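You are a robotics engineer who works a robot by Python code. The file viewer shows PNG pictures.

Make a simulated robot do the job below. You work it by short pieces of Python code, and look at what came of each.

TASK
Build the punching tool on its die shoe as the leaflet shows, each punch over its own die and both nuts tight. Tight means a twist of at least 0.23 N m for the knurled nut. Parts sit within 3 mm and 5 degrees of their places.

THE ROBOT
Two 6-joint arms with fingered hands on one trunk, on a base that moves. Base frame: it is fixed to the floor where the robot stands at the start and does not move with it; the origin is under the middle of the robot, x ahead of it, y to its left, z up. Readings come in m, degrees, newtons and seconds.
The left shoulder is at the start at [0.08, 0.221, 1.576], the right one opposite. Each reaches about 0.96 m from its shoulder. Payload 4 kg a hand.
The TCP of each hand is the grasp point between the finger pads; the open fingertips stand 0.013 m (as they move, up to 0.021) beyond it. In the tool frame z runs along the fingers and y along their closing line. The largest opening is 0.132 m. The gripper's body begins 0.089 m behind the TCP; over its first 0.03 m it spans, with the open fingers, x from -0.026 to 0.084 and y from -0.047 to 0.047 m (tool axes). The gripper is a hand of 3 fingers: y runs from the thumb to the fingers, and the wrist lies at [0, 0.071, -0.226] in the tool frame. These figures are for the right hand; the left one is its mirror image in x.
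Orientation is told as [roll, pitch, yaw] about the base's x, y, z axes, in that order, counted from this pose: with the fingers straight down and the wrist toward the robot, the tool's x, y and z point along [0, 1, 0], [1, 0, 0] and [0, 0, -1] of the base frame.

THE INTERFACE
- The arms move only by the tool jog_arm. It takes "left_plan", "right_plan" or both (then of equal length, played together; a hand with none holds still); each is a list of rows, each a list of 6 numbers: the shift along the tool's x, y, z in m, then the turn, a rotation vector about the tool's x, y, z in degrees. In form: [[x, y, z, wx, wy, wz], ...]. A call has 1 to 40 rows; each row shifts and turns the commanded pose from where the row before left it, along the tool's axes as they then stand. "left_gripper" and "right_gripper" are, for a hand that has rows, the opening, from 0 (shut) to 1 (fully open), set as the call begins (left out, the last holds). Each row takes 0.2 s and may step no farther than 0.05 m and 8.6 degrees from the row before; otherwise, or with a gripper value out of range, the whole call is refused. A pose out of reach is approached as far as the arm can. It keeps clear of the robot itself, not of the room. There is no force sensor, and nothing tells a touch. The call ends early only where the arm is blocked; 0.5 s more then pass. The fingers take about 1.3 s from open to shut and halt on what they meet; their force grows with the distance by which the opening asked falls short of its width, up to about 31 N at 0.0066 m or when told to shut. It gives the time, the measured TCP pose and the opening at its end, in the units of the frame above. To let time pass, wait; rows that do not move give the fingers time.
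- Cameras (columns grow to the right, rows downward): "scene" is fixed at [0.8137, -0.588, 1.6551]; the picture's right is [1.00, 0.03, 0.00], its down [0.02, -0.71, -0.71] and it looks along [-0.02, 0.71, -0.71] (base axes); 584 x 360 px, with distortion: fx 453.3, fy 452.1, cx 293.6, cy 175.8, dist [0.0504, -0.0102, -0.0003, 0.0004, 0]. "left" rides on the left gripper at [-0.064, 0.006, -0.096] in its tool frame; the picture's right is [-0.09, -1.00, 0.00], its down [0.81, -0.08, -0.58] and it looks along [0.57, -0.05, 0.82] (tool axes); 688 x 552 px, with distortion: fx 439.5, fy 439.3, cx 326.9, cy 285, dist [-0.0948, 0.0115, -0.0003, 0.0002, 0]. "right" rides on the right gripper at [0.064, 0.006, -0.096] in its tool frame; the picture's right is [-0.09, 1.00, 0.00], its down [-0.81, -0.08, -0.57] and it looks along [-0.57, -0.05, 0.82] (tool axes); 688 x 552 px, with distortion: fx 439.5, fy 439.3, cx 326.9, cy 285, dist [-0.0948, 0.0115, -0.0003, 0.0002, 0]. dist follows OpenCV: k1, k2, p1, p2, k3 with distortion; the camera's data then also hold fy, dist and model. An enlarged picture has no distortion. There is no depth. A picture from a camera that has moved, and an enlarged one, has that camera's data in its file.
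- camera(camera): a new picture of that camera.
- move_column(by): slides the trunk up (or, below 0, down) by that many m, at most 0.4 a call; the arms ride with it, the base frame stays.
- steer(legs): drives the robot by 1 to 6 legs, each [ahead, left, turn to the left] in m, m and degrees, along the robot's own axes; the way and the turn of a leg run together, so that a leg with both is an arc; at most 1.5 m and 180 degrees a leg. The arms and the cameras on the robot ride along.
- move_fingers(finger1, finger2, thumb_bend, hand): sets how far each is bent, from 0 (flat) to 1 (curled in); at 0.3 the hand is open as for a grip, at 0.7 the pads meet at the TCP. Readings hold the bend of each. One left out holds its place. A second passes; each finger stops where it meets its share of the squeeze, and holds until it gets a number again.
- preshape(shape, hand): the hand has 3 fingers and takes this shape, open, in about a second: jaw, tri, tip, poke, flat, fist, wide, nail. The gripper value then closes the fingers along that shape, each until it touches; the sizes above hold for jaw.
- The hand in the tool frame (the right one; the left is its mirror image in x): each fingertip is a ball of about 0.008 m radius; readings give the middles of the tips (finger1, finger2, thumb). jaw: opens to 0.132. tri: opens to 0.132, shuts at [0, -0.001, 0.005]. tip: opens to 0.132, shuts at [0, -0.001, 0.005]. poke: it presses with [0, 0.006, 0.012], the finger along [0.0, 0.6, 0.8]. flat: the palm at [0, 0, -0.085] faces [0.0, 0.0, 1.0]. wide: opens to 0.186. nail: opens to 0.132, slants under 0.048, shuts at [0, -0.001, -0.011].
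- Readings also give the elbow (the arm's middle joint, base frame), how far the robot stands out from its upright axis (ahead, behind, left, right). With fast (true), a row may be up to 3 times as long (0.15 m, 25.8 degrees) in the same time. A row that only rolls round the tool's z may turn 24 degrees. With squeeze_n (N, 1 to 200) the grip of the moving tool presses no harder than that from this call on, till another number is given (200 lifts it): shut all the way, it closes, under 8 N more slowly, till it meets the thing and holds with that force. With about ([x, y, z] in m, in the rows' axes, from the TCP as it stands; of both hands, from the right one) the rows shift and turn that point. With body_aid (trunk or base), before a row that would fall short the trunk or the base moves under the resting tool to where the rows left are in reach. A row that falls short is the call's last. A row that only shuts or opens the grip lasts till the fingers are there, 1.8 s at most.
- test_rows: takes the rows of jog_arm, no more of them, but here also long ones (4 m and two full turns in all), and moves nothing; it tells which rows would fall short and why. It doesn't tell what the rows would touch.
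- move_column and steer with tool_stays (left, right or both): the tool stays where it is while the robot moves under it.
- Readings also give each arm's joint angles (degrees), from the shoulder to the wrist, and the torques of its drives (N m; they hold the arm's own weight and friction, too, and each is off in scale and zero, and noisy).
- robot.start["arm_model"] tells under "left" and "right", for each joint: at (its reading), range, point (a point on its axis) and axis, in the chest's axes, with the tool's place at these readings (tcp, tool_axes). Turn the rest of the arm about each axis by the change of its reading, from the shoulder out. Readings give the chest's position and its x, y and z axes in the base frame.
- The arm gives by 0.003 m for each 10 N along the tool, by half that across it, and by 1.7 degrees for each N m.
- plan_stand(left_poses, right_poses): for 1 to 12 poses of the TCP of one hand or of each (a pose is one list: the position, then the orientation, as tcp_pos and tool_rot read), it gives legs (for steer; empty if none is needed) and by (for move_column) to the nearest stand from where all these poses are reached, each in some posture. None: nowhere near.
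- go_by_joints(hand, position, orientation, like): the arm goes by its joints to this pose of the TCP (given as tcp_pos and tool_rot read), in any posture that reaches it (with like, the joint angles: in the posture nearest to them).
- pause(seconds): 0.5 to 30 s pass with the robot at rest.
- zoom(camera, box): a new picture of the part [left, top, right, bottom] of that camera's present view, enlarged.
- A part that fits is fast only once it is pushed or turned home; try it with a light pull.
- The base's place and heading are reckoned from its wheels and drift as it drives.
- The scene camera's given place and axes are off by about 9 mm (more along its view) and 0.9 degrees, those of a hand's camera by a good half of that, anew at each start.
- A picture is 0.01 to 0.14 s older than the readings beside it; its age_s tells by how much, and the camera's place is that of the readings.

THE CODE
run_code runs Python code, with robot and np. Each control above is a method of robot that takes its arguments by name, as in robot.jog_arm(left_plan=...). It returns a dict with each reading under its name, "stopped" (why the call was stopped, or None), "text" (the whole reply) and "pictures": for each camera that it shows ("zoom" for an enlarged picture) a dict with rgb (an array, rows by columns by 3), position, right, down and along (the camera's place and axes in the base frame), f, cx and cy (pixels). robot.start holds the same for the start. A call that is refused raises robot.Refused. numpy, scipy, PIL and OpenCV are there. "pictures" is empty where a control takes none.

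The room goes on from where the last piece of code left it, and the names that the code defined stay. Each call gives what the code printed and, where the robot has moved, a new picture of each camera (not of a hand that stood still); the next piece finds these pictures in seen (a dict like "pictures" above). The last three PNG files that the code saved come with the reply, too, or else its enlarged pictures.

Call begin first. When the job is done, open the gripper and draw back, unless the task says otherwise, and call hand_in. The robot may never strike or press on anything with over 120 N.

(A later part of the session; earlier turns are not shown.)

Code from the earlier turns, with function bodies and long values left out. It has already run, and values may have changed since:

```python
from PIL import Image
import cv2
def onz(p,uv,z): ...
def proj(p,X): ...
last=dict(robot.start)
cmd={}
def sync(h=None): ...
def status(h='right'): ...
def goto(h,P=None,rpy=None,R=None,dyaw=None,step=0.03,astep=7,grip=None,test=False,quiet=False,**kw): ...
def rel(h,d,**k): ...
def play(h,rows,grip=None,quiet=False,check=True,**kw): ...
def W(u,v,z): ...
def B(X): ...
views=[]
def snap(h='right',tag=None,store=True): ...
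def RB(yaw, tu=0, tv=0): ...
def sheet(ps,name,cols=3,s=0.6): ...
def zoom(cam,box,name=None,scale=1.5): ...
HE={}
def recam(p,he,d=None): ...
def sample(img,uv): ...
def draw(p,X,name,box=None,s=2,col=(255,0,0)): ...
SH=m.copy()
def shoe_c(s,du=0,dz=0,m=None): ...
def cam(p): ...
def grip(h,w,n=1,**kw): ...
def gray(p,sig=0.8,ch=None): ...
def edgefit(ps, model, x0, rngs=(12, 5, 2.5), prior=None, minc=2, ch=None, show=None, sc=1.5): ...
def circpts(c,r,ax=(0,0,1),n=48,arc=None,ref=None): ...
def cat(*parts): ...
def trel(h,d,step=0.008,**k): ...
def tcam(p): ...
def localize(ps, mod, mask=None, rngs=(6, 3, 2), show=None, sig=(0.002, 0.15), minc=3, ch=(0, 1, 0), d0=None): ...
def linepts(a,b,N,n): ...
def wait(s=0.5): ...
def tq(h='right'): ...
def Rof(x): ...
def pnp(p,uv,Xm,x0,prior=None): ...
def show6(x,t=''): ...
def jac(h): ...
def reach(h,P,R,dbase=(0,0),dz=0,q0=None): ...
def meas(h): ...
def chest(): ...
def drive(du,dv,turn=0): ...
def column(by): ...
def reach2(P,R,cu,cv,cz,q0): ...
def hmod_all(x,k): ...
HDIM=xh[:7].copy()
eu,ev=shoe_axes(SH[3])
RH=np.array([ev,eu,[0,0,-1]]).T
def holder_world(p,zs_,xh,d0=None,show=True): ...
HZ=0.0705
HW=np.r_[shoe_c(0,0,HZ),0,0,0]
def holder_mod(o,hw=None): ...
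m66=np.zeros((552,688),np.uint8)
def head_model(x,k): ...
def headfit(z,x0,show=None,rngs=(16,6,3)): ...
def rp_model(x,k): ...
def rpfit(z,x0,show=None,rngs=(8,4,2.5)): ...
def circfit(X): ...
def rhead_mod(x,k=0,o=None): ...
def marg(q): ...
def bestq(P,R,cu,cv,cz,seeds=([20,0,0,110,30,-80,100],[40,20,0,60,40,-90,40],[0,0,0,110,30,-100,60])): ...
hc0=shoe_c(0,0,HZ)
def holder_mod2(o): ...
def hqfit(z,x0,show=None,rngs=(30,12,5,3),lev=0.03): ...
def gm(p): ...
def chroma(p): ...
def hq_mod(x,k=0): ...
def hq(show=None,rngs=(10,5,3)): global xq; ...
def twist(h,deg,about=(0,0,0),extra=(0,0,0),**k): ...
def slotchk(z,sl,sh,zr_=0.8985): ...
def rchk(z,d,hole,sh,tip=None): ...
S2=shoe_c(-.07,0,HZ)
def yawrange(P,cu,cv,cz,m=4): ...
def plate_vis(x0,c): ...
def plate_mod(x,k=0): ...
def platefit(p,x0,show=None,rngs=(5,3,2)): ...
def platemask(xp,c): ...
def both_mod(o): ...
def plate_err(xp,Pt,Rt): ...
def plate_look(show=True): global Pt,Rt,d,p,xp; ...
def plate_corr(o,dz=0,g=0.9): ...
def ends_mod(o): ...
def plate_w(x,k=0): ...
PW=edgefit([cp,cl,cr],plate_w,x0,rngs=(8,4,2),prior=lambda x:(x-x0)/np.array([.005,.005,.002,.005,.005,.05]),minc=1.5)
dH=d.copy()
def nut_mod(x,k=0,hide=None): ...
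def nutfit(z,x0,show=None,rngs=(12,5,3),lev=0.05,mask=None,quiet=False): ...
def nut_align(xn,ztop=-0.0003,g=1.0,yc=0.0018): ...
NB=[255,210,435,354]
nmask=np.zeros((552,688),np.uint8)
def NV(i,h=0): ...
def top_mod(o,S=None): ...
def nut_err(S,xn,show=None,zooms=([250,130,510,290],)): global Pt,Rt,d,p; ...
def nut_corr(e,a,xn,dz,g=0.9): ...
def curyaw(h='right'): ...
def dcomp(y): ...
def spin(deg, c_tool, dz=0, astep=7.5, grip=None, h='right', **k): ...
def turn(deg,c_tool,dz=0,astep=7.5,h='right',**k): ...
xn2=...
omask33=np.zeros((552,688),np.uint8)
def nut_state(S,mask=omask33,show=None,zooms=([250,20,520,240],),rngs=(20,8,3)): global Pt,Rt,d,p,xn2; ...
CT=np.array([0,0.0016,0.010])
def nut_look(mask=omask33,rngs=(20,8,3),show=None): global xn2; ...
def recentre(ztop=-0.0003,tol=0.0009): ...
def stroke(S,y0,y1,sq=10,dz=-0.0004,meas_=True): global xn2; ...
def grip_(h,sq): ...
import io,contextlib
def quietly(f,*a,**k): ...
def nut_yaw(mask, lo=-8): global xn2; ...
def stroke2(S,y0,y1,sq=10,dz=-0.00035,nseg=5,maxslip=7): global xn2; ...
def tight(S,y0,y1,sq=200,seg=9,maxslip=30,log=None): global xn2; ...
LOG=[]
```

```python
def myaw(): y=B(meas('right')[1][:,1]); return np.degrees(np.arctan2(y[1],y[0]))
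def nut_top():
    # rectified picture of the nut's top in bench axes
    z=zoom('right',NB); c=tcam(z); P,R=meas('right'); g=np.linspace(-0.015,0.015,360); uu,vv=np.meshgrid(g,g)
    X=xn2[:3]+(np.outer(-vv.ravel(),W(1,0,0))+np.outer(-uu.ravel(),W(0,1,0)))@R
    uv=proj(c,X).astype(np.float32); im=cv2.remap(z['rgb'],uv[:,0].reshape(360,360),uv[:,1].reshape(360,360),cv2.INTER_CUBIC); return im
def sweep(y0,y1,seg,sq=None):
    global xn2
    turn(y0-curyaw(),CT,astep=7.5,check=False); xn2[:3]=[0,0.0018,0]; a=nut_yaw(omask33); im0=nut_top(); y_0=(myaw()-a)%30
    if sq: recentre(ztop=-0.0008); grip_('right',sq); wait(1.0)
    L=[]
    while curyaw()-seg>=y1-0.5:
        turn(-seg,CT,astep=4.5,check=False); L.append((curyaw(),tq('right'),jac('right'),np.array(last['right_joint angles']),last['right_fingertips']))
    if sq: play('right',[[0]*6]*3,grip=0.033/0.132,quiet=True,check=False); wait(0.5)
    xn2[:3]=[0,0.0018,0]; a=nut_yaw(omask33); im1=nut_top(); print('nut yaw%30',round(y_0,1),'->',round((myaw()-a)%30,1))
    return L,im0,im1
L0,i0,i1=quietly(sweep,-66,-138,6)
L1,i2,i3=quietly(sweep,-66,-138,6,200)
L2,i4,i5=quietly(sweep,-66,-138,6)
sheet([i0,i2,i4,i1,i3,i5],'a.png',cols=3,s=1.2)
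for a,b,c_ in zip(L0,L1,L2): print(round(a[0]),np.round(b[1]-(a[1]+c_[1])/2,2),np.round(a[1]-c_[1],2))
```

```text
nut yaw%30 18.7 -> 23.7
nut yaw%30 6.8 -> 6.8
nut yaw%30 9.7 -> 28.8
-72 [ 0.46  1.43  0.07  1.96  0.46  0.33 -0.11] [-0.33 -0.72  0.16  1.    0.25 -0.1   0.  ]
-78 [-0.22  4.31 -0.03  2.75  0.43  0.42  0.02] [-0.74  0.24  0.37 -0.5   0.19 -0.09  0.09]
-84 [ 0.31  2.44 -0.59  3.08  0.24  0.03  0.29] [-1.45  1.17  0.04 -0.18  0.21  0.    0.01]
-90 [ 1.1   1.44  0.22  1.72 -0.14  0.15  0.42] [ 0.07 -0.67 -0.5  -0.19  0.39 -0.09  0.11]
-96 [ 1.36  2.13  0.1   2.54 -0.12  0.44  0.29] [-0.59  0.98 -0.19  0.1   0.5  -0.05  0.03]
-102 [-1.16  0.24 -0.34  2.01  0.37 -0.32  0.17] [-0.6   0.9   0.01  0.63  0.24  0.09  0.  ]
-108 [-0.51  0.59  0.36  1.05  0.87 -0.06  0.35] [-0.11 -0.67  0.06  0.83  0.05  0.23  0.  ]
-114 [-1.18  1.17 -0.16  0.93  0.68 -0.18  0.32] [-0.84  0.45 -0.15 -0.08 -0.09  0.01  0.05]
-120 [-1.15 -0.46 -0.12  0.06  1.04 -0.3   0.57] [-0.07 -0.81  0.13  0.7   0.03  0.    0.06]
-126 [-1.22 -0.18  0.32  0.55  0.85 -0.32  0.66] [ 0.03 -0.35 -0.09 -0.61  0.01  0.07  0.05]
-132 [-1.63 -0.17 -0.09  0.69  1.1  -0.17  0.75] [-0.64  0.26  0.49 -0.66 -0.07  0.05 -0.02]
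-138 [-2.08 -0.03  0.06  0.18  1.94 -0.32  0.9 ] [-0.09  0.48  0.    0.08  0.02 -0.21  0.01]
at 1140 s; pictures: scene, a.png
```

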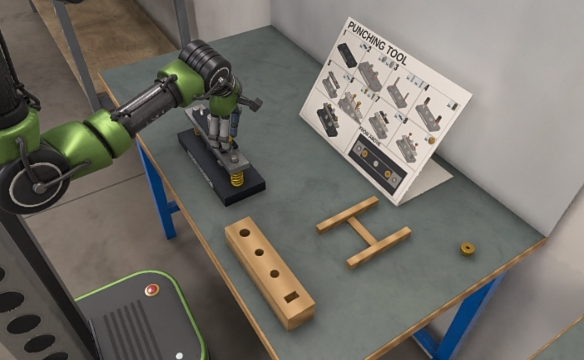

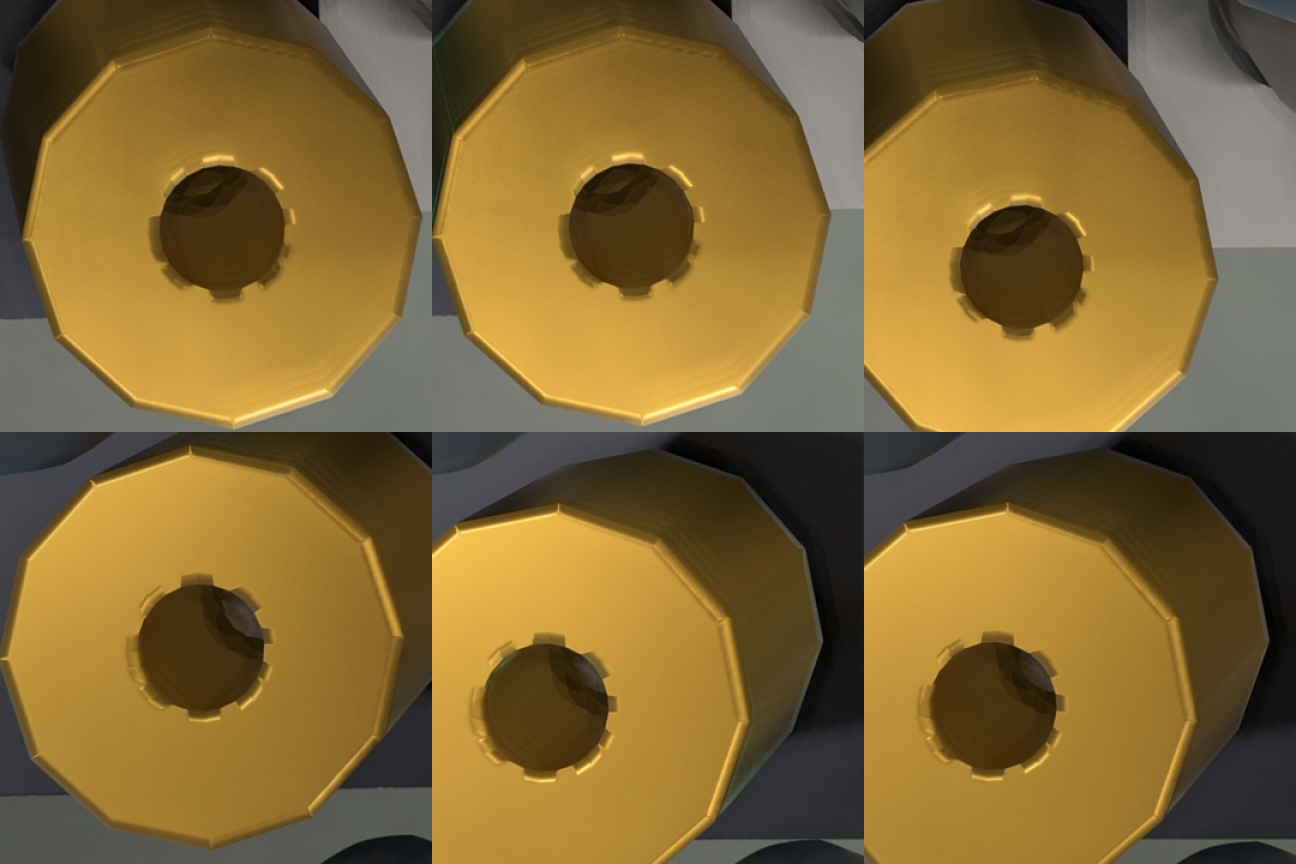

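```python
def wrench(dt,J):
    idx=[0,1,3,4,5,6]; w=-np.linalg.solve(J[:,idx].T,dt[idx]); return w   # room on hand, about the TCP
for a,b,c_ in zip(L0,L1,L2):
    w=wrench(b[1]-(a[1]+c_[1])/2,b[2]); print(round(a[0]),'F',np.round(B(w[:3]),1),'M',np.round(B(w[3:]),2),b[4])
p=snap(); Image.fromarray(p['rgb']).resize((1032,828),Image.LANCZOS).save('a.png'); status()
```

```text
-72 F [ 1.4  1.3 -4.8] M [-0.55  0.57  0.22] [[0.0125, 0.0128, 0.0032], [-0.0116, 0.0152, 0.0051], [-0.0001, -0.0187, 0.0035]]
-78 F [-3.5 -2.1 -7.4] M [ 0.42 -0.53 -0.01] [[0.0123, 0.0124, 0.0043], [-0.0116, 0.0152, 0.0051], [-0.0001, -0.0187, 0.0035]]
-84 F [ 1.7  0.7 -9.3] M [0.21 0.25 0.33] [[0.0118, 0.0109, 0.0033], [-0.0116, 0.0152, 0.0051], [-0.0001, -0.0187, 0.0035]]
-90 F [ 0.3  2.1 -5.4] M [-0.02 -0.05  0.46] [[0.0118, 0.0109, 0.0033], [-0.0116, 0.0152, 0.0051], [-0.0001, -0.0187, 0.0035]]
-96 F [ 0.4  2.7 -6.8] M [-0.17  0.23  0.52] [[0.0118, 0.0109, 0.0033], [-0.0116, 0.0152, 0.0051], [-0.0001, -0.0187, 0.0035]]
-102 F [ 5.  -2.1 -6.6] M [0.62 0.64 0.2 ] [[0.0117, 0.0083, 0.0038], [-0.0122, 0.0154, 0.0049], [-0.0001, -0.0187, 0.0035]]
-108 F [ 1.4 -1.3 -3.4] M [-0.31 -0.1   0.1 ] [[0.012, 0.0061, 0.0019], [-0.0122, 0.0154, 0.0049], [-0.0008, -0.0174, 0.0029]]
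-114 F [-0.  -3.6 -3.4] M [ 0.44 -0.49  0.03] [[0.0124, 0.0054, 0.0016], [-0.0121, 0.0166, 0.0057], [-0.0001, -0.0185, 0.0017]]
-120 F [ 2.1 -3.  -1.2] M [-0.15 -0.2   0.14] [[0.0124, 0.0036, 0.002], [-0.0121, 0.0166, 0.0057], [-0.0001, -0.0168, 0.0021]]
-126 F [ 2.8 -3.7 -2.8] M [ 0.27 -0.15  0.38] [[0.012, 0.0026, 0.0023], [-0.0119, 0.0184, 0.0046], [-0.0001, -0.0168, 0.0021]]
-132 F [ 3.5 -4.9 -2.7] M [0.25 0.09 0.48] [[0.012, 0.0026, 0.0023], [-0.0119, 0.0184, 0.0046], [-0.0001, -0.0168, 0.0021]]
-138 F [ 2.1 -5.4 -1.4] M [-0.44 -0.46 -0.  ] [[0.0124, -0.0052, -0.0041], [-0.0122, 0.0175, 0.0034], [0.0007, -0.0164, 0.0022]]
t=1140.1 right P=[0.6462 0.1941 0.9881] rpy=[  -0.2   -0.9 -104.9] err_mm=[ 2.7 -3.4  7.3] errdeg=[-0.2 -1.  -0.3] w=0.0331 q=[-19 -13   0 111  17 -63 153]
at 1140 s; pictures: a.png
```

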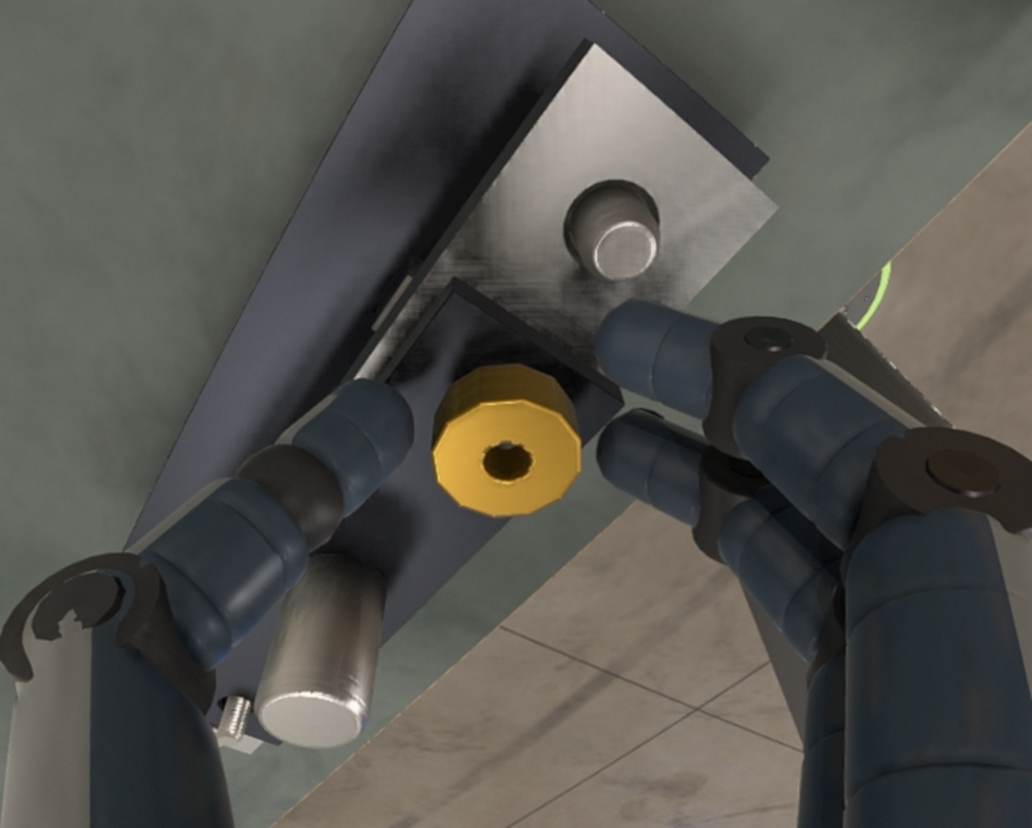

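```python
rel('right',[0,0,0.008],quiet=True); wait(0.5); status()
def nut_find(mask,show=None,NBx=(245,195,445,355)):
    # coarse search over place and turn, then the edge fit
    global xn2
    z=zoom('right',NBx); c=tcam(chroma(z)); g=gray(c,2.0); o=HE['right'][0]
    x=np.array([0,0.0016,0,0.018,0.015,0]); X,T,N,sg=nut_mod(x); bottom=(np.arange(len(X))//6)%2==1
    v=o-X; v/=np.linalg.norm(v,axis=1,keepdims=True); f=(N*v).sum(1); ok=np.where(bottom,f>0.10,f<-0.03); X=X[ok]; N=N[ok]
    G=np.array([(a,b,h_) for a in np.arange(-6,6.1,0.75) for b in np.arange(-5,5.1,0.75) for h_ in np.arange(-6,8.1,1.5)])/1000
    A=(X[None]+G[:,None]); u0=proj(c,(A-N*0.0009).reshape(-1,3)); u1=proj(c,(A+N*0.0007).reshape(-1,3))
    s=np.clip(sample(g,u0)-sample(g,u1),0,60).reshape(len(G),-1).mean(1); x[:3]+=G[s.argmax()]
    g=gray(c); best=None
    for y in (-12,-6,0,6,12):
        x0=x.copy(); x0[5]=np.radians(y)
        with contextlib.redirect_stdout(io.StringIO()): x1=nutfit(z,x0,rngs=(14,6,3),mask=mask,lev=0.01,quiet=True)
        X,T,N,sg=nut_mod(x1); v=o-X; v/=np.linalg.norm(v,axis=1,keepdims=True); f=(N*v).sum(1); ok=np.where(bottom,f>0.10,f<-0.03)
        s=np.mean(np.clip(sample(g,proj(c,X[ok]-N[ok]*0.00015))-sample(g,proj(c,X[ok]+N[ok]*0.00015)),0,60))
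        if best is None or s>best[0]: best=(s,x1)
    xn2=best[1]; xn2[5]=np.radians((np.degrees(xn2[5])+15)%30-15)
    if show: draw(tcam(z),nut_mod(xn2)[0],show,s=1.5)
    return np.degrees(xn2[5]),best[0]
print(nut_find(omask33,'a.png')); show6(xn2); print((myaw()-np.degrees(xn2[5]))%30)
sc=zoom('scene',[170,90,280,205],'b.png',1.5)
```

```text
t=1141.4 right P=[0.6458 0.195  0.9951] rpy=[  -0.1   -0.9 -104.9] err_mm=[ 2.3 -2.5  6.3] errdeg=[-0.2 -1.1 -0.3] w=0.0331 q=[-19 -13   0 113  17 -64 154]
(np.float64(0.5071164135265445), np.float64(56.38586250332843))
 [-7.49 -0.11  8.17] [0.8  0.74 0.51] []
11.165748569518058
at 1141 s; pictures: scene, right, a.png, b.png
```

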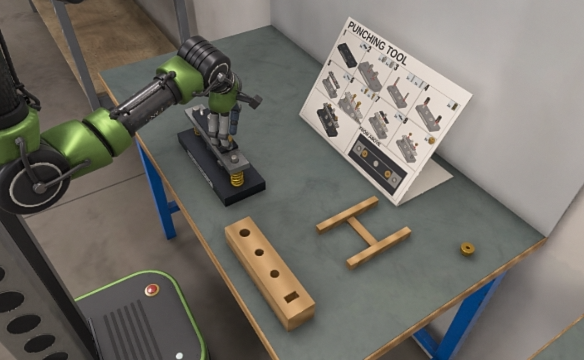

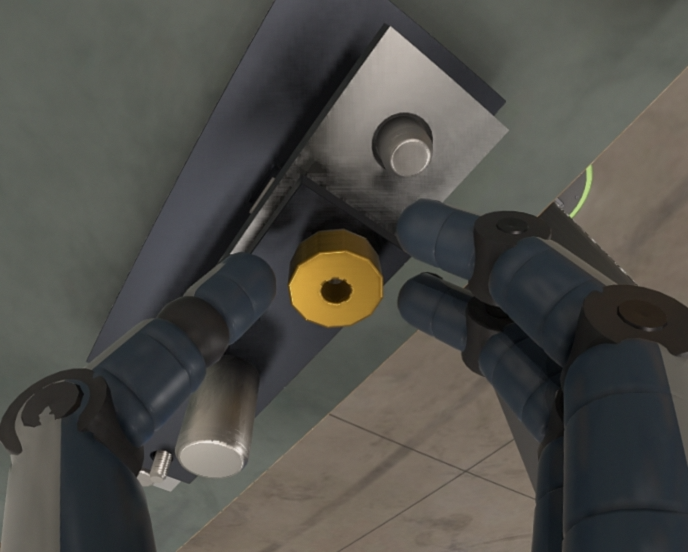

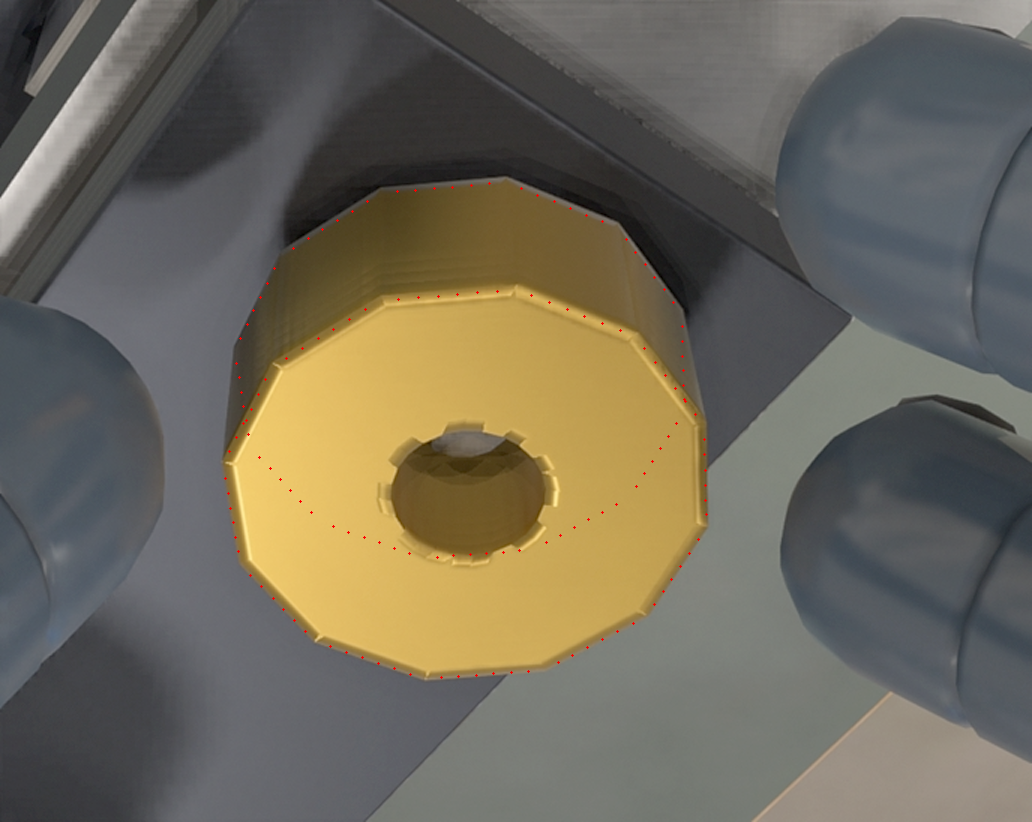

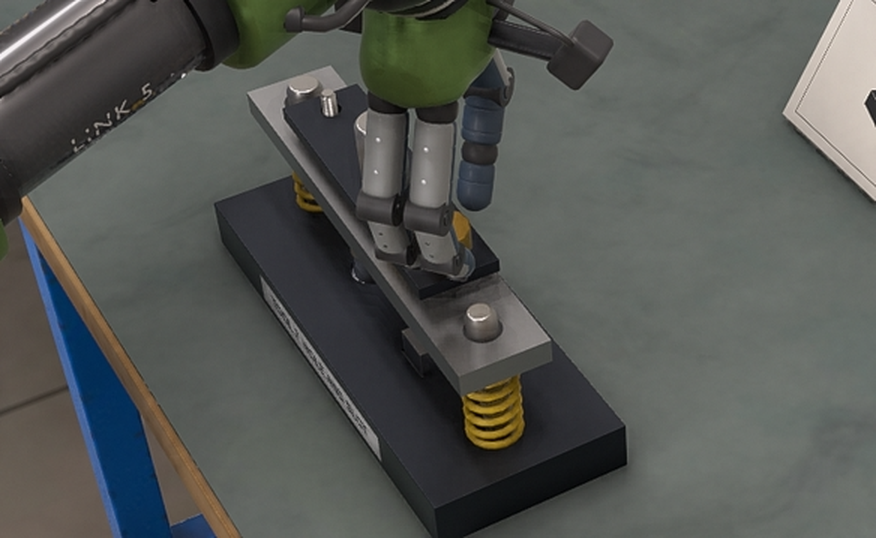

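```python
sync()
rel('right',[0,0,0.045],step=0.015,quiet=True); grip('right',0.066,n=2)
goto('right',np.r_[hc0[:2],1.07],R=RB(-90),quiet=True); wait(0.6); status()
p=snap(); Image.fromarray(p['rgb']).resize((1032,828),Image.LANCZOS).save('a.png')
print(SH)
sc=zoom('scene',[170,90,280,205],'b.png',1.7)
```

```text
w 0.065 bend [0.5, 0.5, 0.5] tips [[0.0124, 0.0412, 0.0047], [-0.0118, 0.0398, 0.0055], [0.0002, -0.0417, 0.0038]]
t=1145.8 right P=[0.6019 0.2579 1.071 ] rpy=[  0.   -0.1 -56.5] err_mm=[ 0.  -0.5  1. ] errdeg=[-0.1 -0.1  0.1] w=0.0650 q=[-24  -2   0 114  36 -93 122]
[ 0.6445 -0.1167  0.8796  0.0294  0.28    0.1097 -0.108   0.0401  0.1081  0.0084  0.0134  0.0104 -0.04    0.035   0.0231]
at 1146 s; pictures: scene, right, a.png, b.png
```

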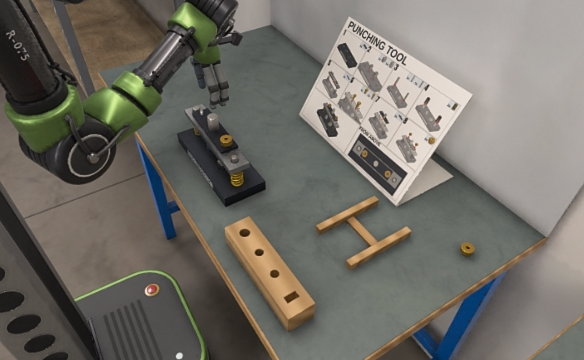

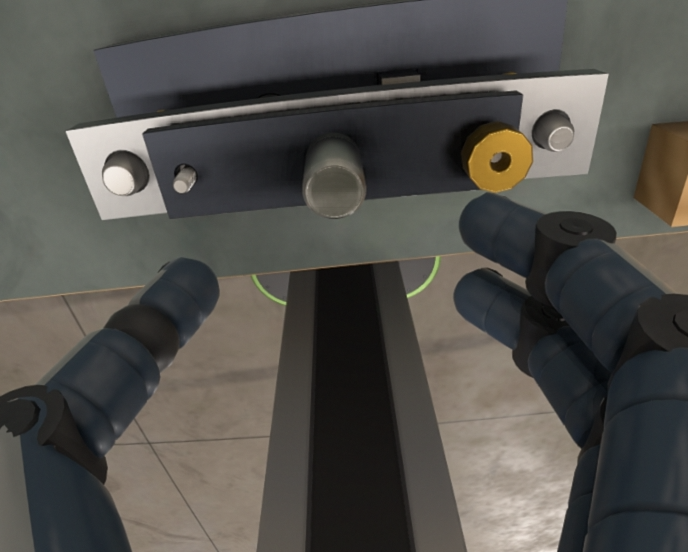

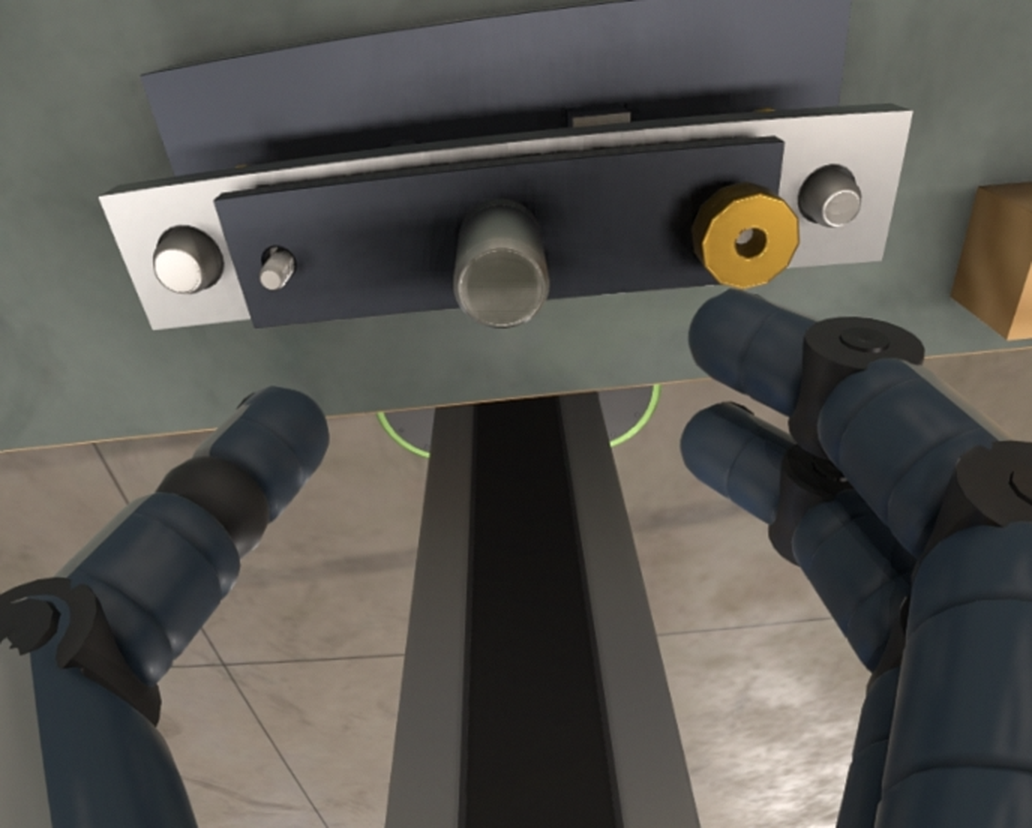

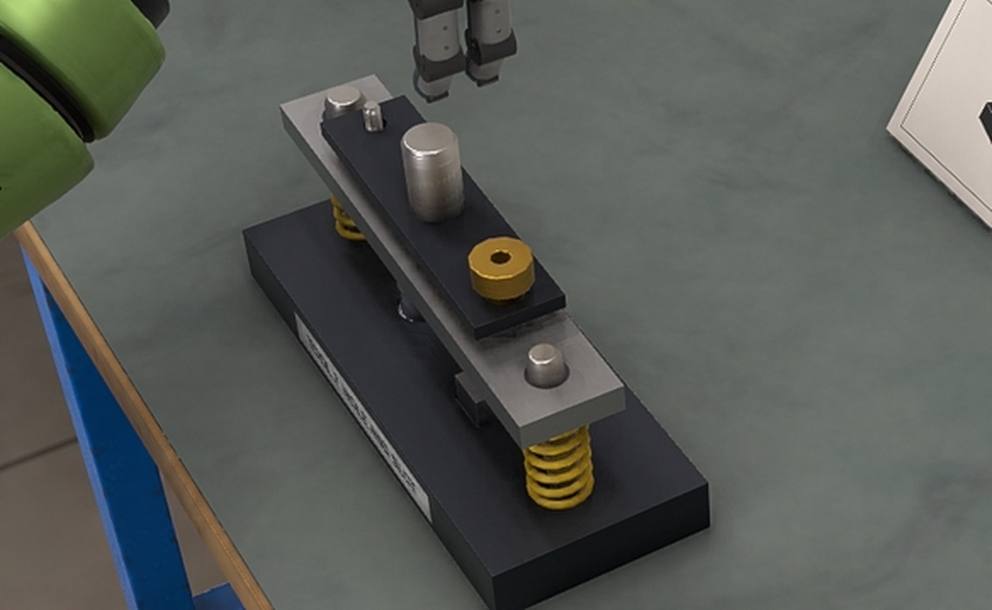

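```python
zl=zoom('right',[50,20,290,230]); zr=zoom('right',[430,0,670,200])
def shoe_top(o):
    c=shoe_c(0); a=0.140; b=0.0549
    return cat(linepts(c+ev*a+eu*b,c+ev*a+eu*0.02,ev,20)+(1,),linepts(c-ev*a+eu*b,c-ev*a+eu*0.02,-ev,20)+(1,),linepts(c-ev*a+eu*b,c+ev*a+eu*b,eu,100)+(-1,))
def holder_x(x,k=0):
    R=Rof(x)@RH; e1,e2,e3=R.T; c=x[:3]; a=HDIM[0]/2; b=HDIM[1]/2; P=[]
    for s in (1,-1):
        P.append(linepts(c+s*e1*a-e2*b,c+s*e1*a+e2*b,s*e1,30)+(-1,))
        P.append(linepts(c+s*e1*a-e2*b,c+s*e1*.101-e2*b,-e2,20)+(-1,))
    P.append(linepts(c+e1*a+e2*b,c-e1*a+e2*b,e2,80)+(-1,))
    return cat(*P)
Pt,Rt,d=localize([p,zl,zr],shoe_top,m66,rngs=(6,3,2),sig=(0.003,0.15),d0=dH,minc=1.5)
cs=[recam(q,HE['right'],d) for q in (p,zl,zr)]
x0=HW.copy(); x0[:3]+=W(-.0014,0,-.0005); x0[5]=np.radians(-0.7)
HX=edgefit(cs,holder_x,x0,rngs=(10,5,2.5),prior=lambda x:(x-x0)/np.array([.005,.005,.005,.02,.02,.05]))
print('holder vs nominal',np.round(B(HX[:3]-shoe_c(0,0,HZ))*1000,2),np.round(np.degrees(B(HX[3:])),2))
X=np.vstack([holder_x(HX)[0],shoe_top(0)[0],circpts(shoe_c(.108,0,.083),0.0075)[0],circpts(shoe_c(-.108,0,.083),0.0055)[0]])
sheet([draw(cs[1],X,None,s=1.2),draw(cs[2],X,None,s=1.2)],'a.png',cols=2,s=1)
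```

```text
loc n=167 med=0.34 inl=0.99 d_mm=[-1.55  2.56 -0.52] deg=[ 0.08 -0.02  0.37] sd=[0.54 0.6  0.12]
  fit n=342 med=0.22px inl=1.00
holder vs nominal [-2.18  1.39 -0.32] [ 0.1  -0.01 -0.95]
at 1146 s; pictures: a.png
```

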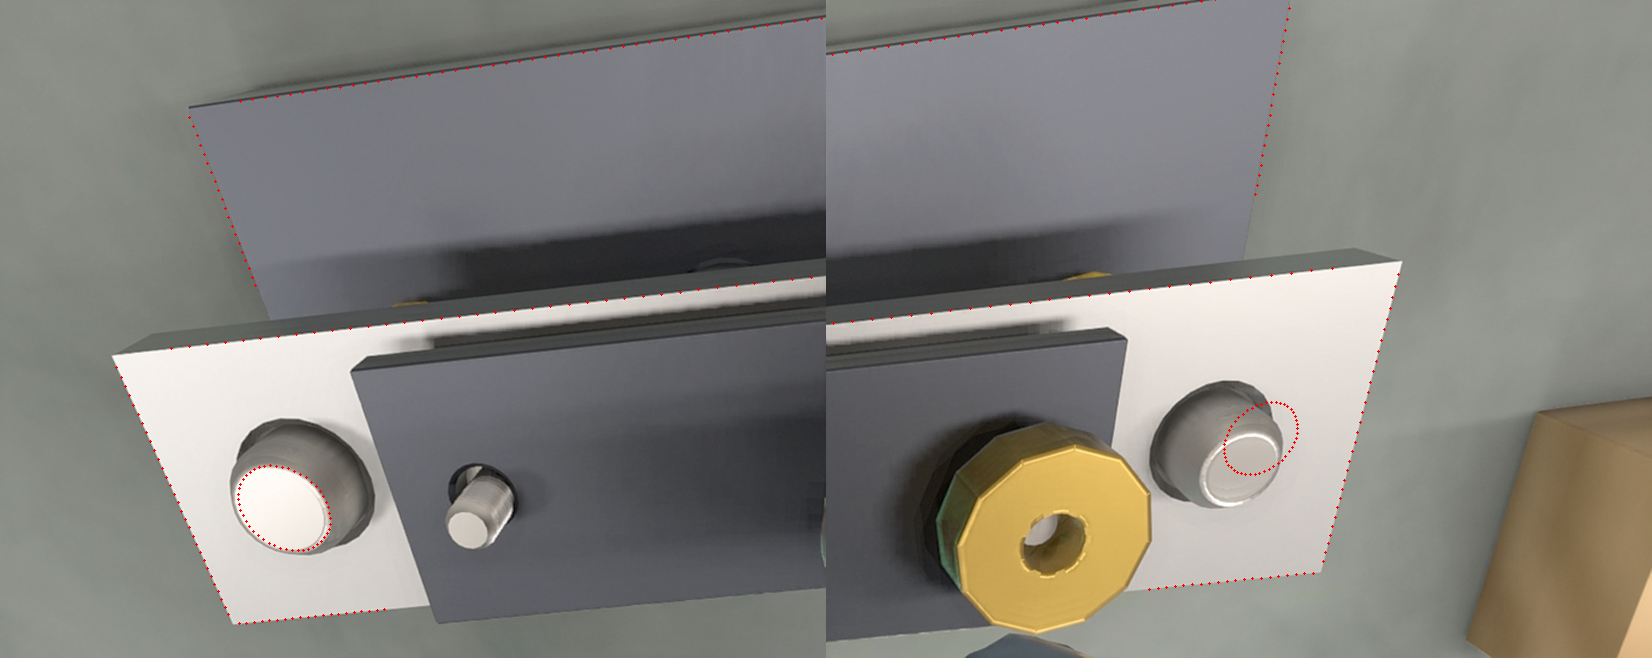

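```python
idx=[0,1,3,4,5,6]; SG=np.array([0.45,0.55,0.45,0.15,0.09,0.05])
def wrench2(dt,J):
    A=-J[:,idx].T/SG[:,None]; Pm=np.diag(1/np.array([8,8,8,0.12,0.12,5.0])); H=A.T@A+Pm@Pm
    w=np.linalg.solve(H,A.T@(dt[idx]/SG)); return w,np.sqrt(np.linalg.inv(H)[5,5])
ys=np.array([a[0] for a in L0]); T0=np.array([(a[1]+b[1])/2 for a,b in zip(L0,L2)])
pf=np.polyfit(ys,T0,2)
base=lambda y:np.array([np.polyval(pf[:,j],y) for j in range(7)])
for y,q,t,J in LOG:
    w,s=wrench2(t-base(y),J); print(round(y),np.round(B(w[:3]),1),np.round(B(w[3:]),2),round(s,2))
print()
for y,t,J,q,tips in L1:
    w,s=wrench2(t-base(y),J); print(round(y),np.round(B(w[:3]),1),np.round(B(w[3:]),2),round(s,2))
print('free',[round(wrench2(t-base(y),J)[0][5],2) for y,t,J,q,_ in L0])
```

```text
-75 [ 1.1  1.5 -2.3] [-0.07  0.01 -0.05] 0.07
-84 [ 2.5  1.4 -2.6] [-0.    0.02  0.2 ] 0.07
-93 [ 2.   2.3 -2.5] [0.04 0.03 0.22] 0.07
-102 [ 1.6  1.7 -0.7] [0.02 0.   0.23] 0.07
-111 [ 1.4  1.1 -1.2] [0.02 0.02 0.32] 0.07
-120 [ 1.8  0.2 -1.4] [0.04 0.02 0.35] 0.08
-129 [ 1.3  0.5 -0.6] [ 0.02 -0.02  0.33] 0.08
-138 [ 1.7 -2.  -1.4] [ 0.04 -0.    0.13] 0.09

-72 [-0.9 -0.8 -4.3] [-0.05  0.03  0.02] 0.07
-78 [-1.2 -0.8 -7.7] [ 0.03 -0.01  0.16] 0.07
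-84 [ 0.5  1.2 -8.5] [ 0.02 -0.01  0.29] 0.07
-90 [ 0.1  2.1 -5.4] [0.   0.01 0.48] 0.07
-96 [-0.3  2.5 -6.4] [-0.01  0.02  0.46] 0.07
-102 [ 2.2 -0.1 -5. ] [ 0.03  0.03 -0.04] 0.07
-108 [ 2.2 -2.3 -4.8] [ 0.   -0.01  0.14] 0.07
-114 [ 1.9 -2.4 -3.8] [ 0.02 -0.03  0.06] 0.08
-120 [ 2.5 -4.  -1.4] [ 0.02 -0.03  0.25] 0.08
-126 [ 3.2 -2.7 -2.1] [-0.   -0.04  0.32] 0.08
-132 [ 3.2 -4.1 -2.4] [0.01 0.04 0.42] 0.08
-138 [ 4.  -6.5 -2.2] [-0.03 -0.05  0.23] 0.09
free [np.float64(-0.04), np.float64(0.03), np.float64(0.01), np.float64(0.04), np.float64(-0.03), np.float64(-0.03), np.float64(0.01), np.float64(-0.0), np.float64(0.06), np.float64(0.0), np.float64(0.02), np.float64(-0.01)]
at 1146 s; pictures: none, as the robot has not moved
```

```python
vA=[v for v in views if abs(B(v['tcp'][0])[2]-1.026)<0.004 and abs(B(v['tcp'][0])[1]+0.159)<0.006]; print(len(vA),[np.round(B(v['tcp'][0]),3) for v in vA])
def bearing(v,uv):
    c=cam(v); X=onz(c,np.array(uv,float),0.5); D=np.array([B(x-c['position']) for x in X]); return B(c['position']),D[:,1]/-D[:,0]
oA,bA=bearing(vA[-1],[(283,548),(432,548)]); oB,bB=bearing(p,[(257,548),(452,548)]); print(oA,bA,oB,bB)
wA=abs(bA[0]-bA[1]); wB=abs(bB[0]-bB[1]); cA=0.0455; cB=B(chest()[0])[0]
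f=((oA[0]-cA)*wA-(oB[0]-cB)*wB)/(wA-wB); print('column front ahead of chest',f,'width',(oB[0]-cB-f)*wB)
# plate against holder, holder-fixed frame
Pt,Rt,d=localize([p,zl,zr],ends_mod,m66,rngs=(10,5,2),sig=(0.005,1.0),d0=dH); dH2=d.copy()
cs=[recam(q,HE['right'],d) for q in (p,zl,zr)]
x0=PW.copy(); PW2=edgefit(cs,plate_w,x0,rngs=(4,2),prior=lambda x:(x-x0)/np.array([.005,.005,.002,.005,.005,.05]),minc=1.5); print(B(PW2[:3]-HW[:3])*1000,np.degrees(PW2[3:]))
```

```text
1 [array([ 0.644, -0.16 ,  1.026])]
[ 0.7136 -0.1631  1.1184] [ 0.1807 -0.14  ] [ 0.7118 -0.1218  1.1652] [ 0.2534 -0.171 ]
column front ahead of chest -0.13350730471481873 width 0.2570276655155073
  loc n=280 med=0.46 inl=1.00 d_mm=[ 0.91  2.78 -0.2 ] deg=[-0.01 -0.06  1.32] sd=[0.17 0.17 0.03]
  fit n=242 med=0.19px inl=1.00
[ 0.4583  0.4634 17.2747] [ 0.303  -0.0928 -0.1765]
at 1146 s; pictures: none, as the robot has not moved
```

```python
PW=PW2
drive(0.07,-0.135)
goto('right',W(0.83,-0.56,1.08),R=RB(-150),quiet=True)
column(-0.105); c0=B(chest()[0])
N2=W(0.982,-0.642,0.870)
print(reach('right',np.r_[N2[:2],0.868],RB(-150)),reach('right',np.r_[N2[:2],0.92],RB(-150)))
goto('right',np.r_[N2[:2],0.915],R=RB(-150),quiet=True,grip=0.046/0.132); wait(0.6); status()
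p1=snap(); uv=proj(cam(p1),np.array([N2]))[0]
z1=zoom('right',[uv[0]-75,uv[1]-75,uv[0]+75,uv[1]+45],'a.png',1.5)
```

```text
chest [ 0.3069 -0.2401  1.5775] head -1.0561346546680142
chest [ 0.3069 -0.2426  1.4739] [-0.725, 0.115]
(array([ 20,  36,   0,  43,  36, -57, 115]), np.float64(0.0)) (array([ 20,  34,   0,  56,  33, -66, 122]), np.float64(0.0))
t=1156.7 right P=[1.169  0.006  0.9113] rpy=[  -0.3    0.2 -116.6] err_mm=[-4.2 -0.6 -3.7] errdeg=[ 0.3  0.2 -0. ] w=0.0450 q=[ 21  32   0  58  34 -67 121]
at 1157 s; pictures: scene, right, left, a.png
```

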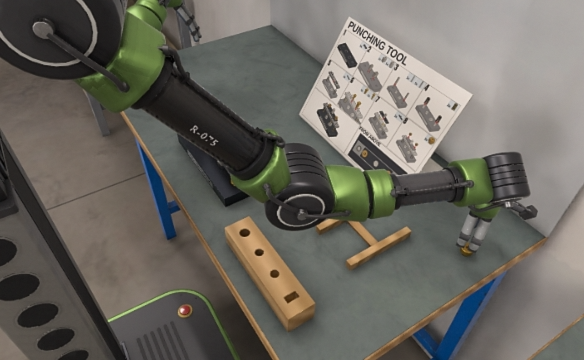

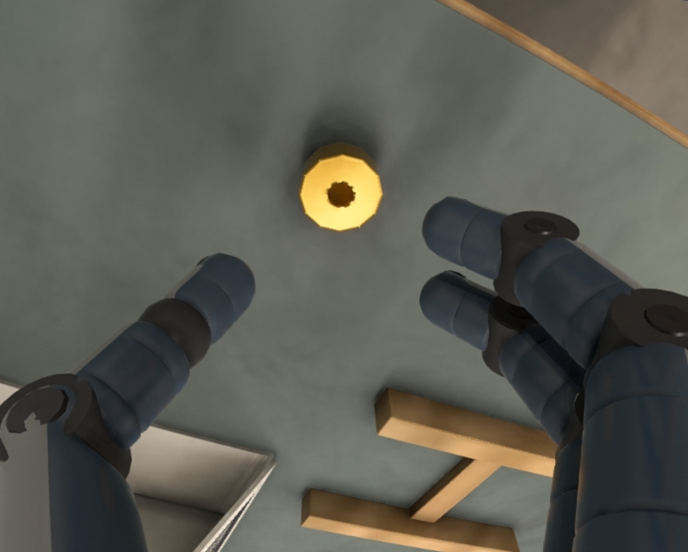

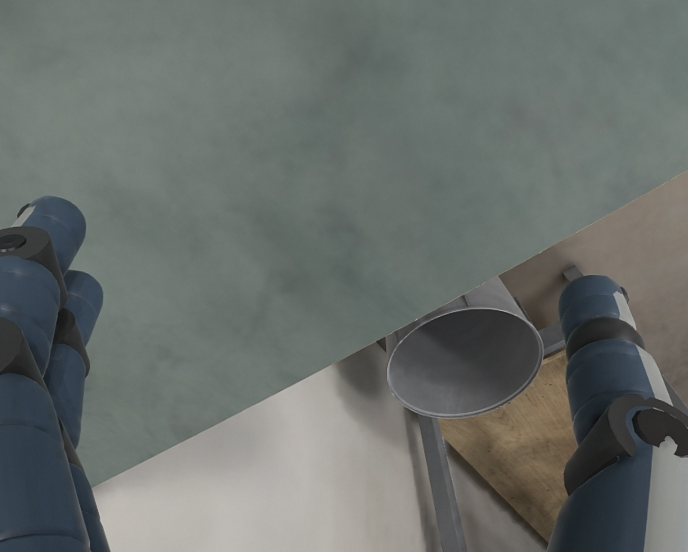

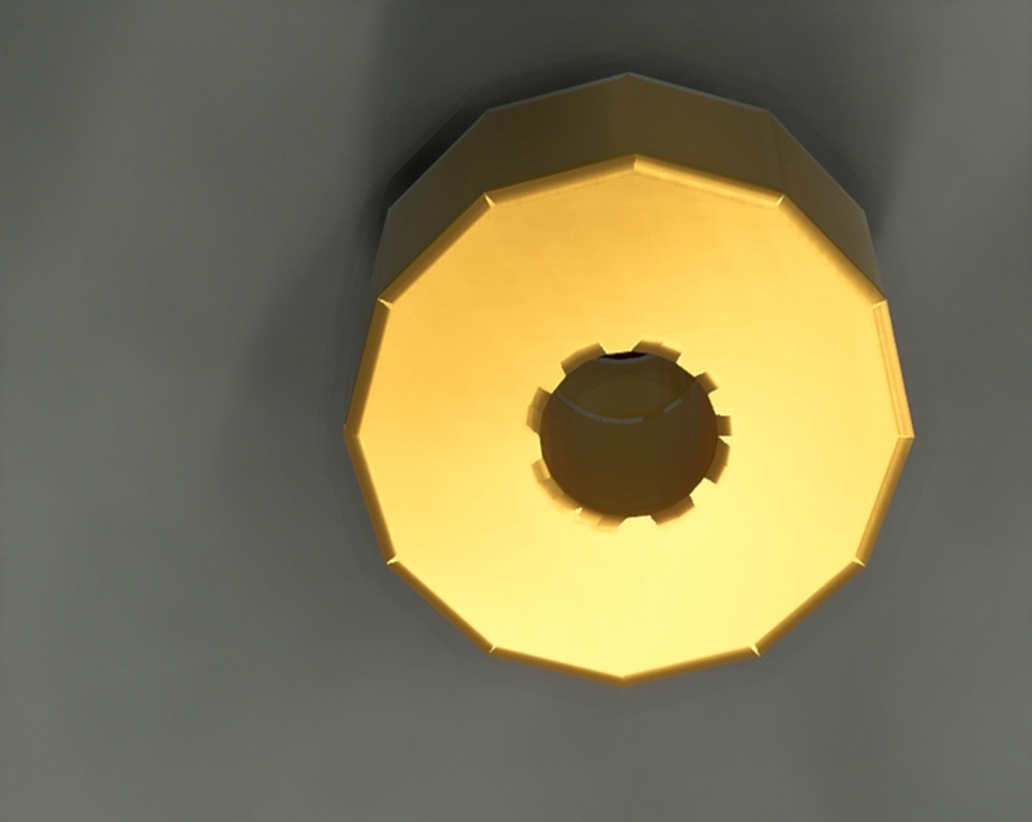

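```python
V=np.array([(635,154),(784,195),(886,301),(914,436),(865,564),(760,656),(623,688),(491,652),(388,563),(344,431),(378,299),(484,194)])/1.5
Xm=np.array([NV(i) for i in range(12)])
xn=pnp(tcam(z1),V,Xm,[0,0,0.04,0,0,np.radians(20)]); show6(xn)
xn[5]-=np.radians(30); nut_align(xn,ztop=0.009); status()
a=nut_find(omask33,'a.png'); show6(xn2); print(a)
```

```text
pnp rms 0.73
 [ 7.59  3.36 41.53] [-0.64  0.43 20.66] []
t=1158.6 right P=[1.1766 0.0026 0.8799] rpy=[  -0.4    0.  -107.4] err_mm=[-2.4  0.6 -2.6] errdeg=[ 0.1  0.4 -0.2] w=0.0450 q=[ 22  38   0  43  39 -65 106]
 [-2.42  2.74 10.04] [0.09 1.09 0.15] []
(np.float64(0.1537352424633518), np.float64(55.06876936028613))
at 1159 s; pictures: scene, right, a.png
```

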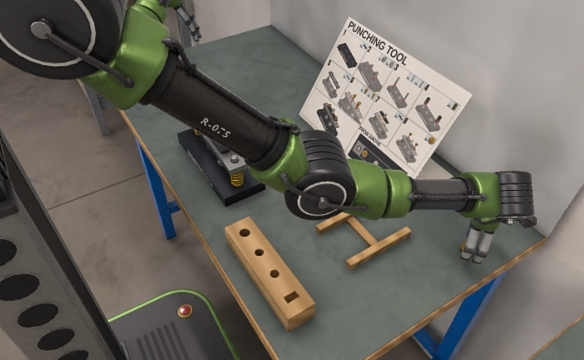

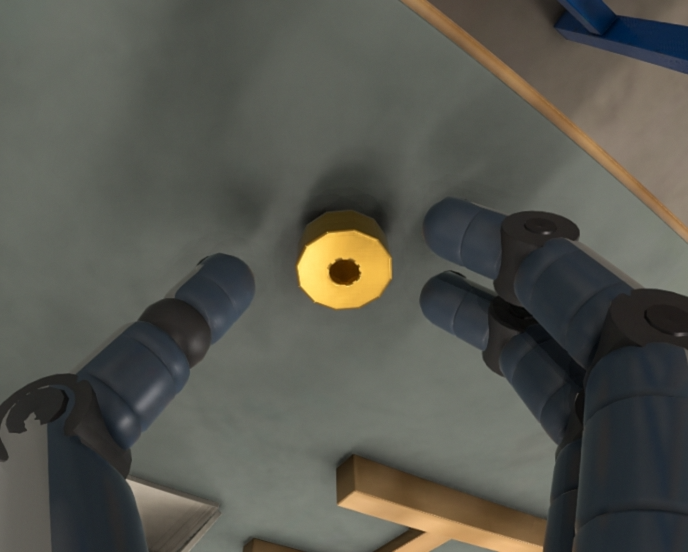

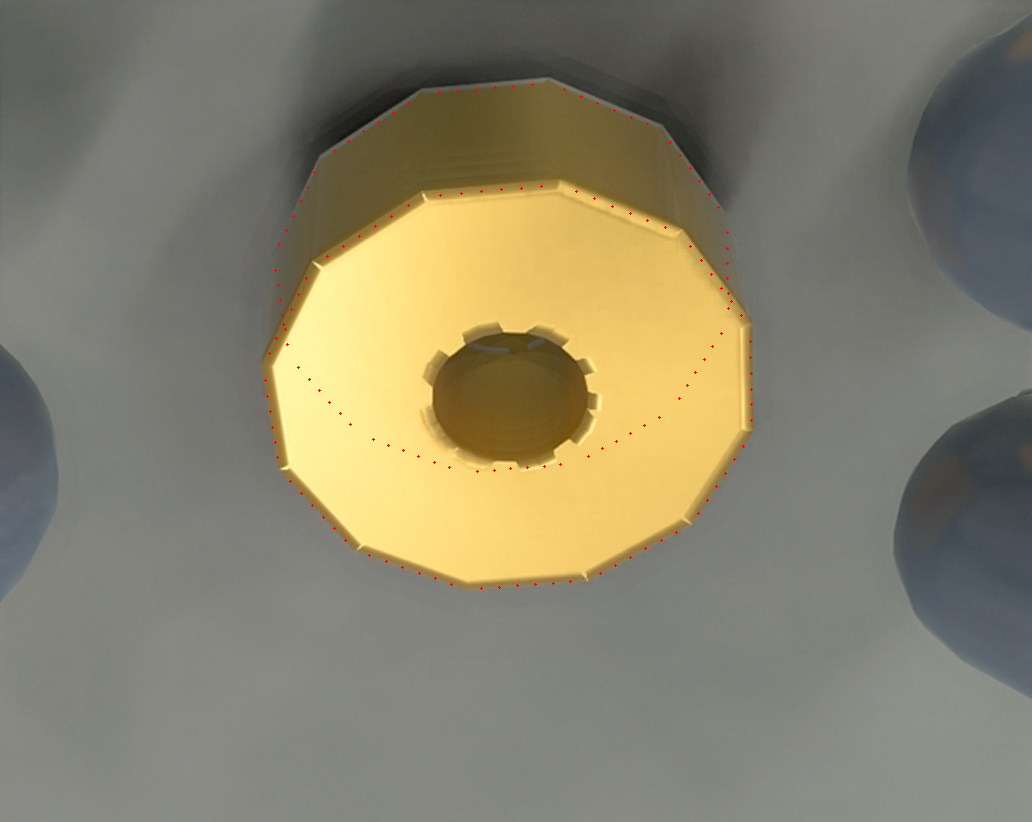

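```python
grip('right',0.040,n=2)
trel('right',[xn2[0]*.8,(xn2[1]-0.0018)*.8,xn2[2]-0.0002],step=0.005,quiet=True); wait(0.5)
nut_find(omask33); show6(xn2)
e=xn2[:3]-[0,0.0018,-0.0003]
if np.abs(e).max()>0.001: trel('right',e*0.6,quiet=True); wait(0.5); nut_find(omask33); show6(xn2)
if np.abs(xn2[:3]-[0,0.0018,-0.0003]).max()<0.0016:
    grip('right',0,squeeze_n=10); wait(0.8)
    rel('right',[0,0,0.012],step=0.004,quiet=True); wait(0.5); print(nut_find(nmask,'a.png')); show6(xn2)
```

```text
w 0.0395 bend [0.58, 0.58, 0.58] tips [[0.0123, 0.0277, 0.0061], [-0.0125, 0.0277, 0.0056], [0.0004, -0.0286, 0.0044]]
 [-0.12  2.03 -0.43] [0.56 1.22 0.14] []
w 0.0212 bend [0.64, 0.64, 0.63] tips [[0.0122, 0.018, 0.0052], [-0.0124, 0.0169, 0.0057], [-0.0008, -0.0188, 0.003]]
(np.float64(0.28114783925896525), np.float64(47.12638042798125))
 [ 0.07  2.81 -0.86] [1.14 0.53 0.28] []
at 1165 s; pictures: scene, right, a.png
```

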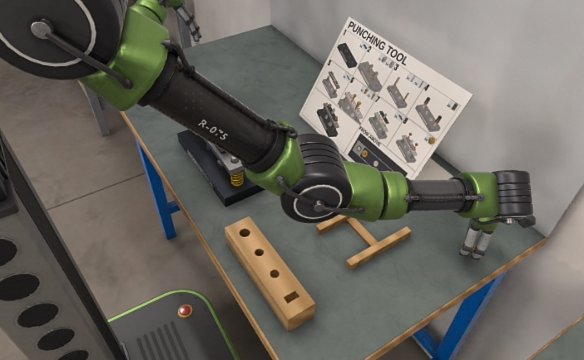

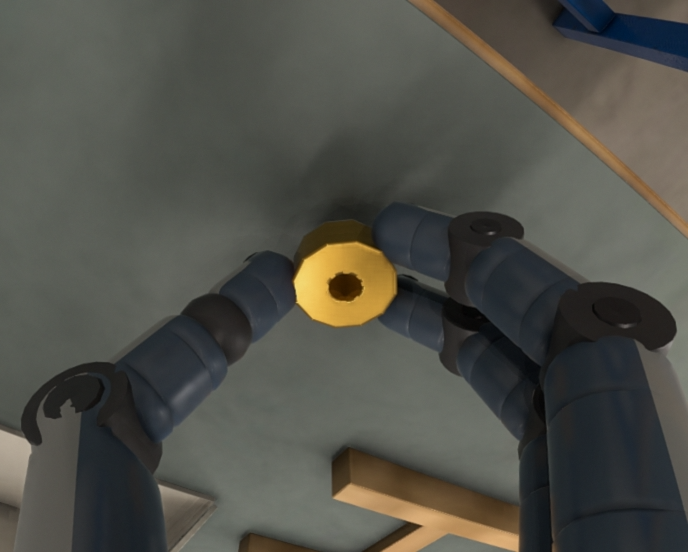

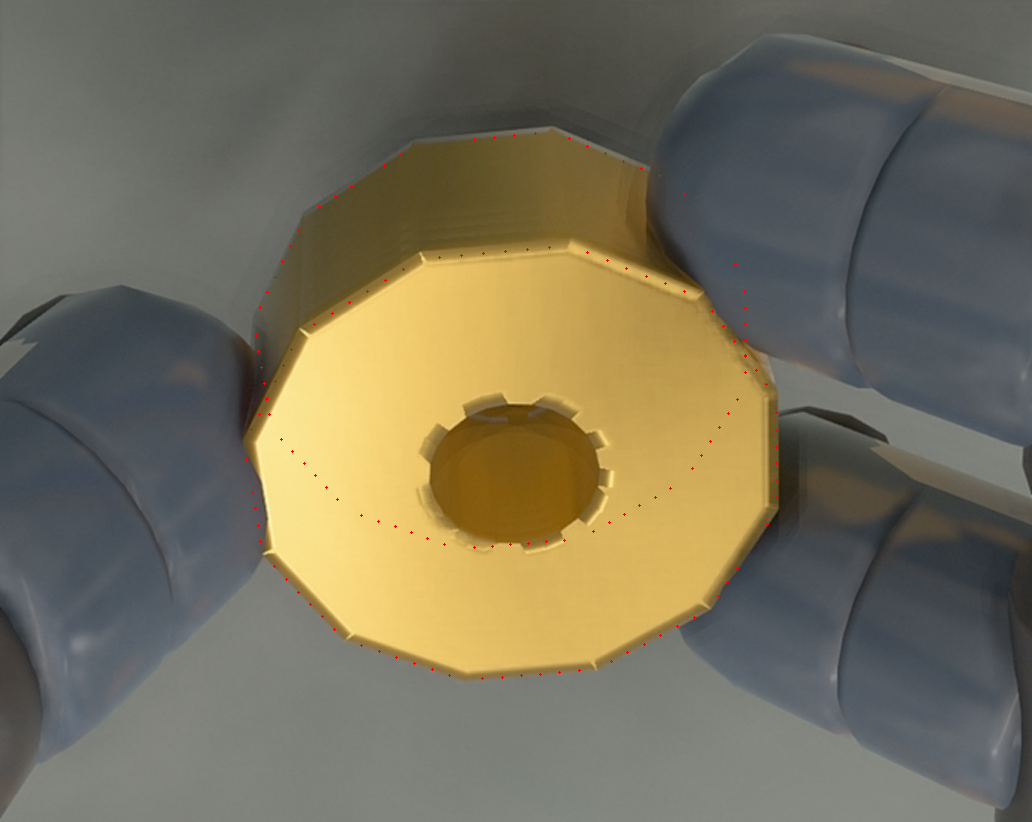

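```python
Pc,Rc=cmd['right']; goto('right',np.r_[Pc[:2],0.96],step=0.02,quiet=True)
goto('right',W(0.76,-0.56,0.98),R=RB(-140),quiet=True); column(0.105)
ct_=tcam(p)   # any full picture: same optics
def onx(uv,x):
    o=ct_['position']; X=onz(ct_,np.array([uv],float),0.0)[0]; return (o+(X-o)*(x-o[0])/(X[0]-o[0]))*1000
for nm,uv in (('distal c',(513,226)),('distal out',(551,228)),('mid c',(640,314)),('mid in',(578,335)),('mid out',(688,330))):
    print(nm,[np.round(onx(uv,x),1) for x in (0.021,0.023)])
```

```text
Traceback (most recent call last):
  File "code223", line 2, in <module>
    goto('right',W(0.76,-0.56,0.98),R=RB(-140),quiet=True); column(0.105)
                 ~^^^^^^^^^^^^^^^^^
  File "code13", line 4, in W
    def W(u,v,z): return np.r_[uv2xy(u,v),z]
                         ~~~~~^^^^^^^^^^^^^^
ValueError: all the input arrays must have same number of dimensions, but the array at index 0 has 2 dimension(s) and the array at index 1 has 1 dimension(s)
at 1167 s; pictures: scene, right
```

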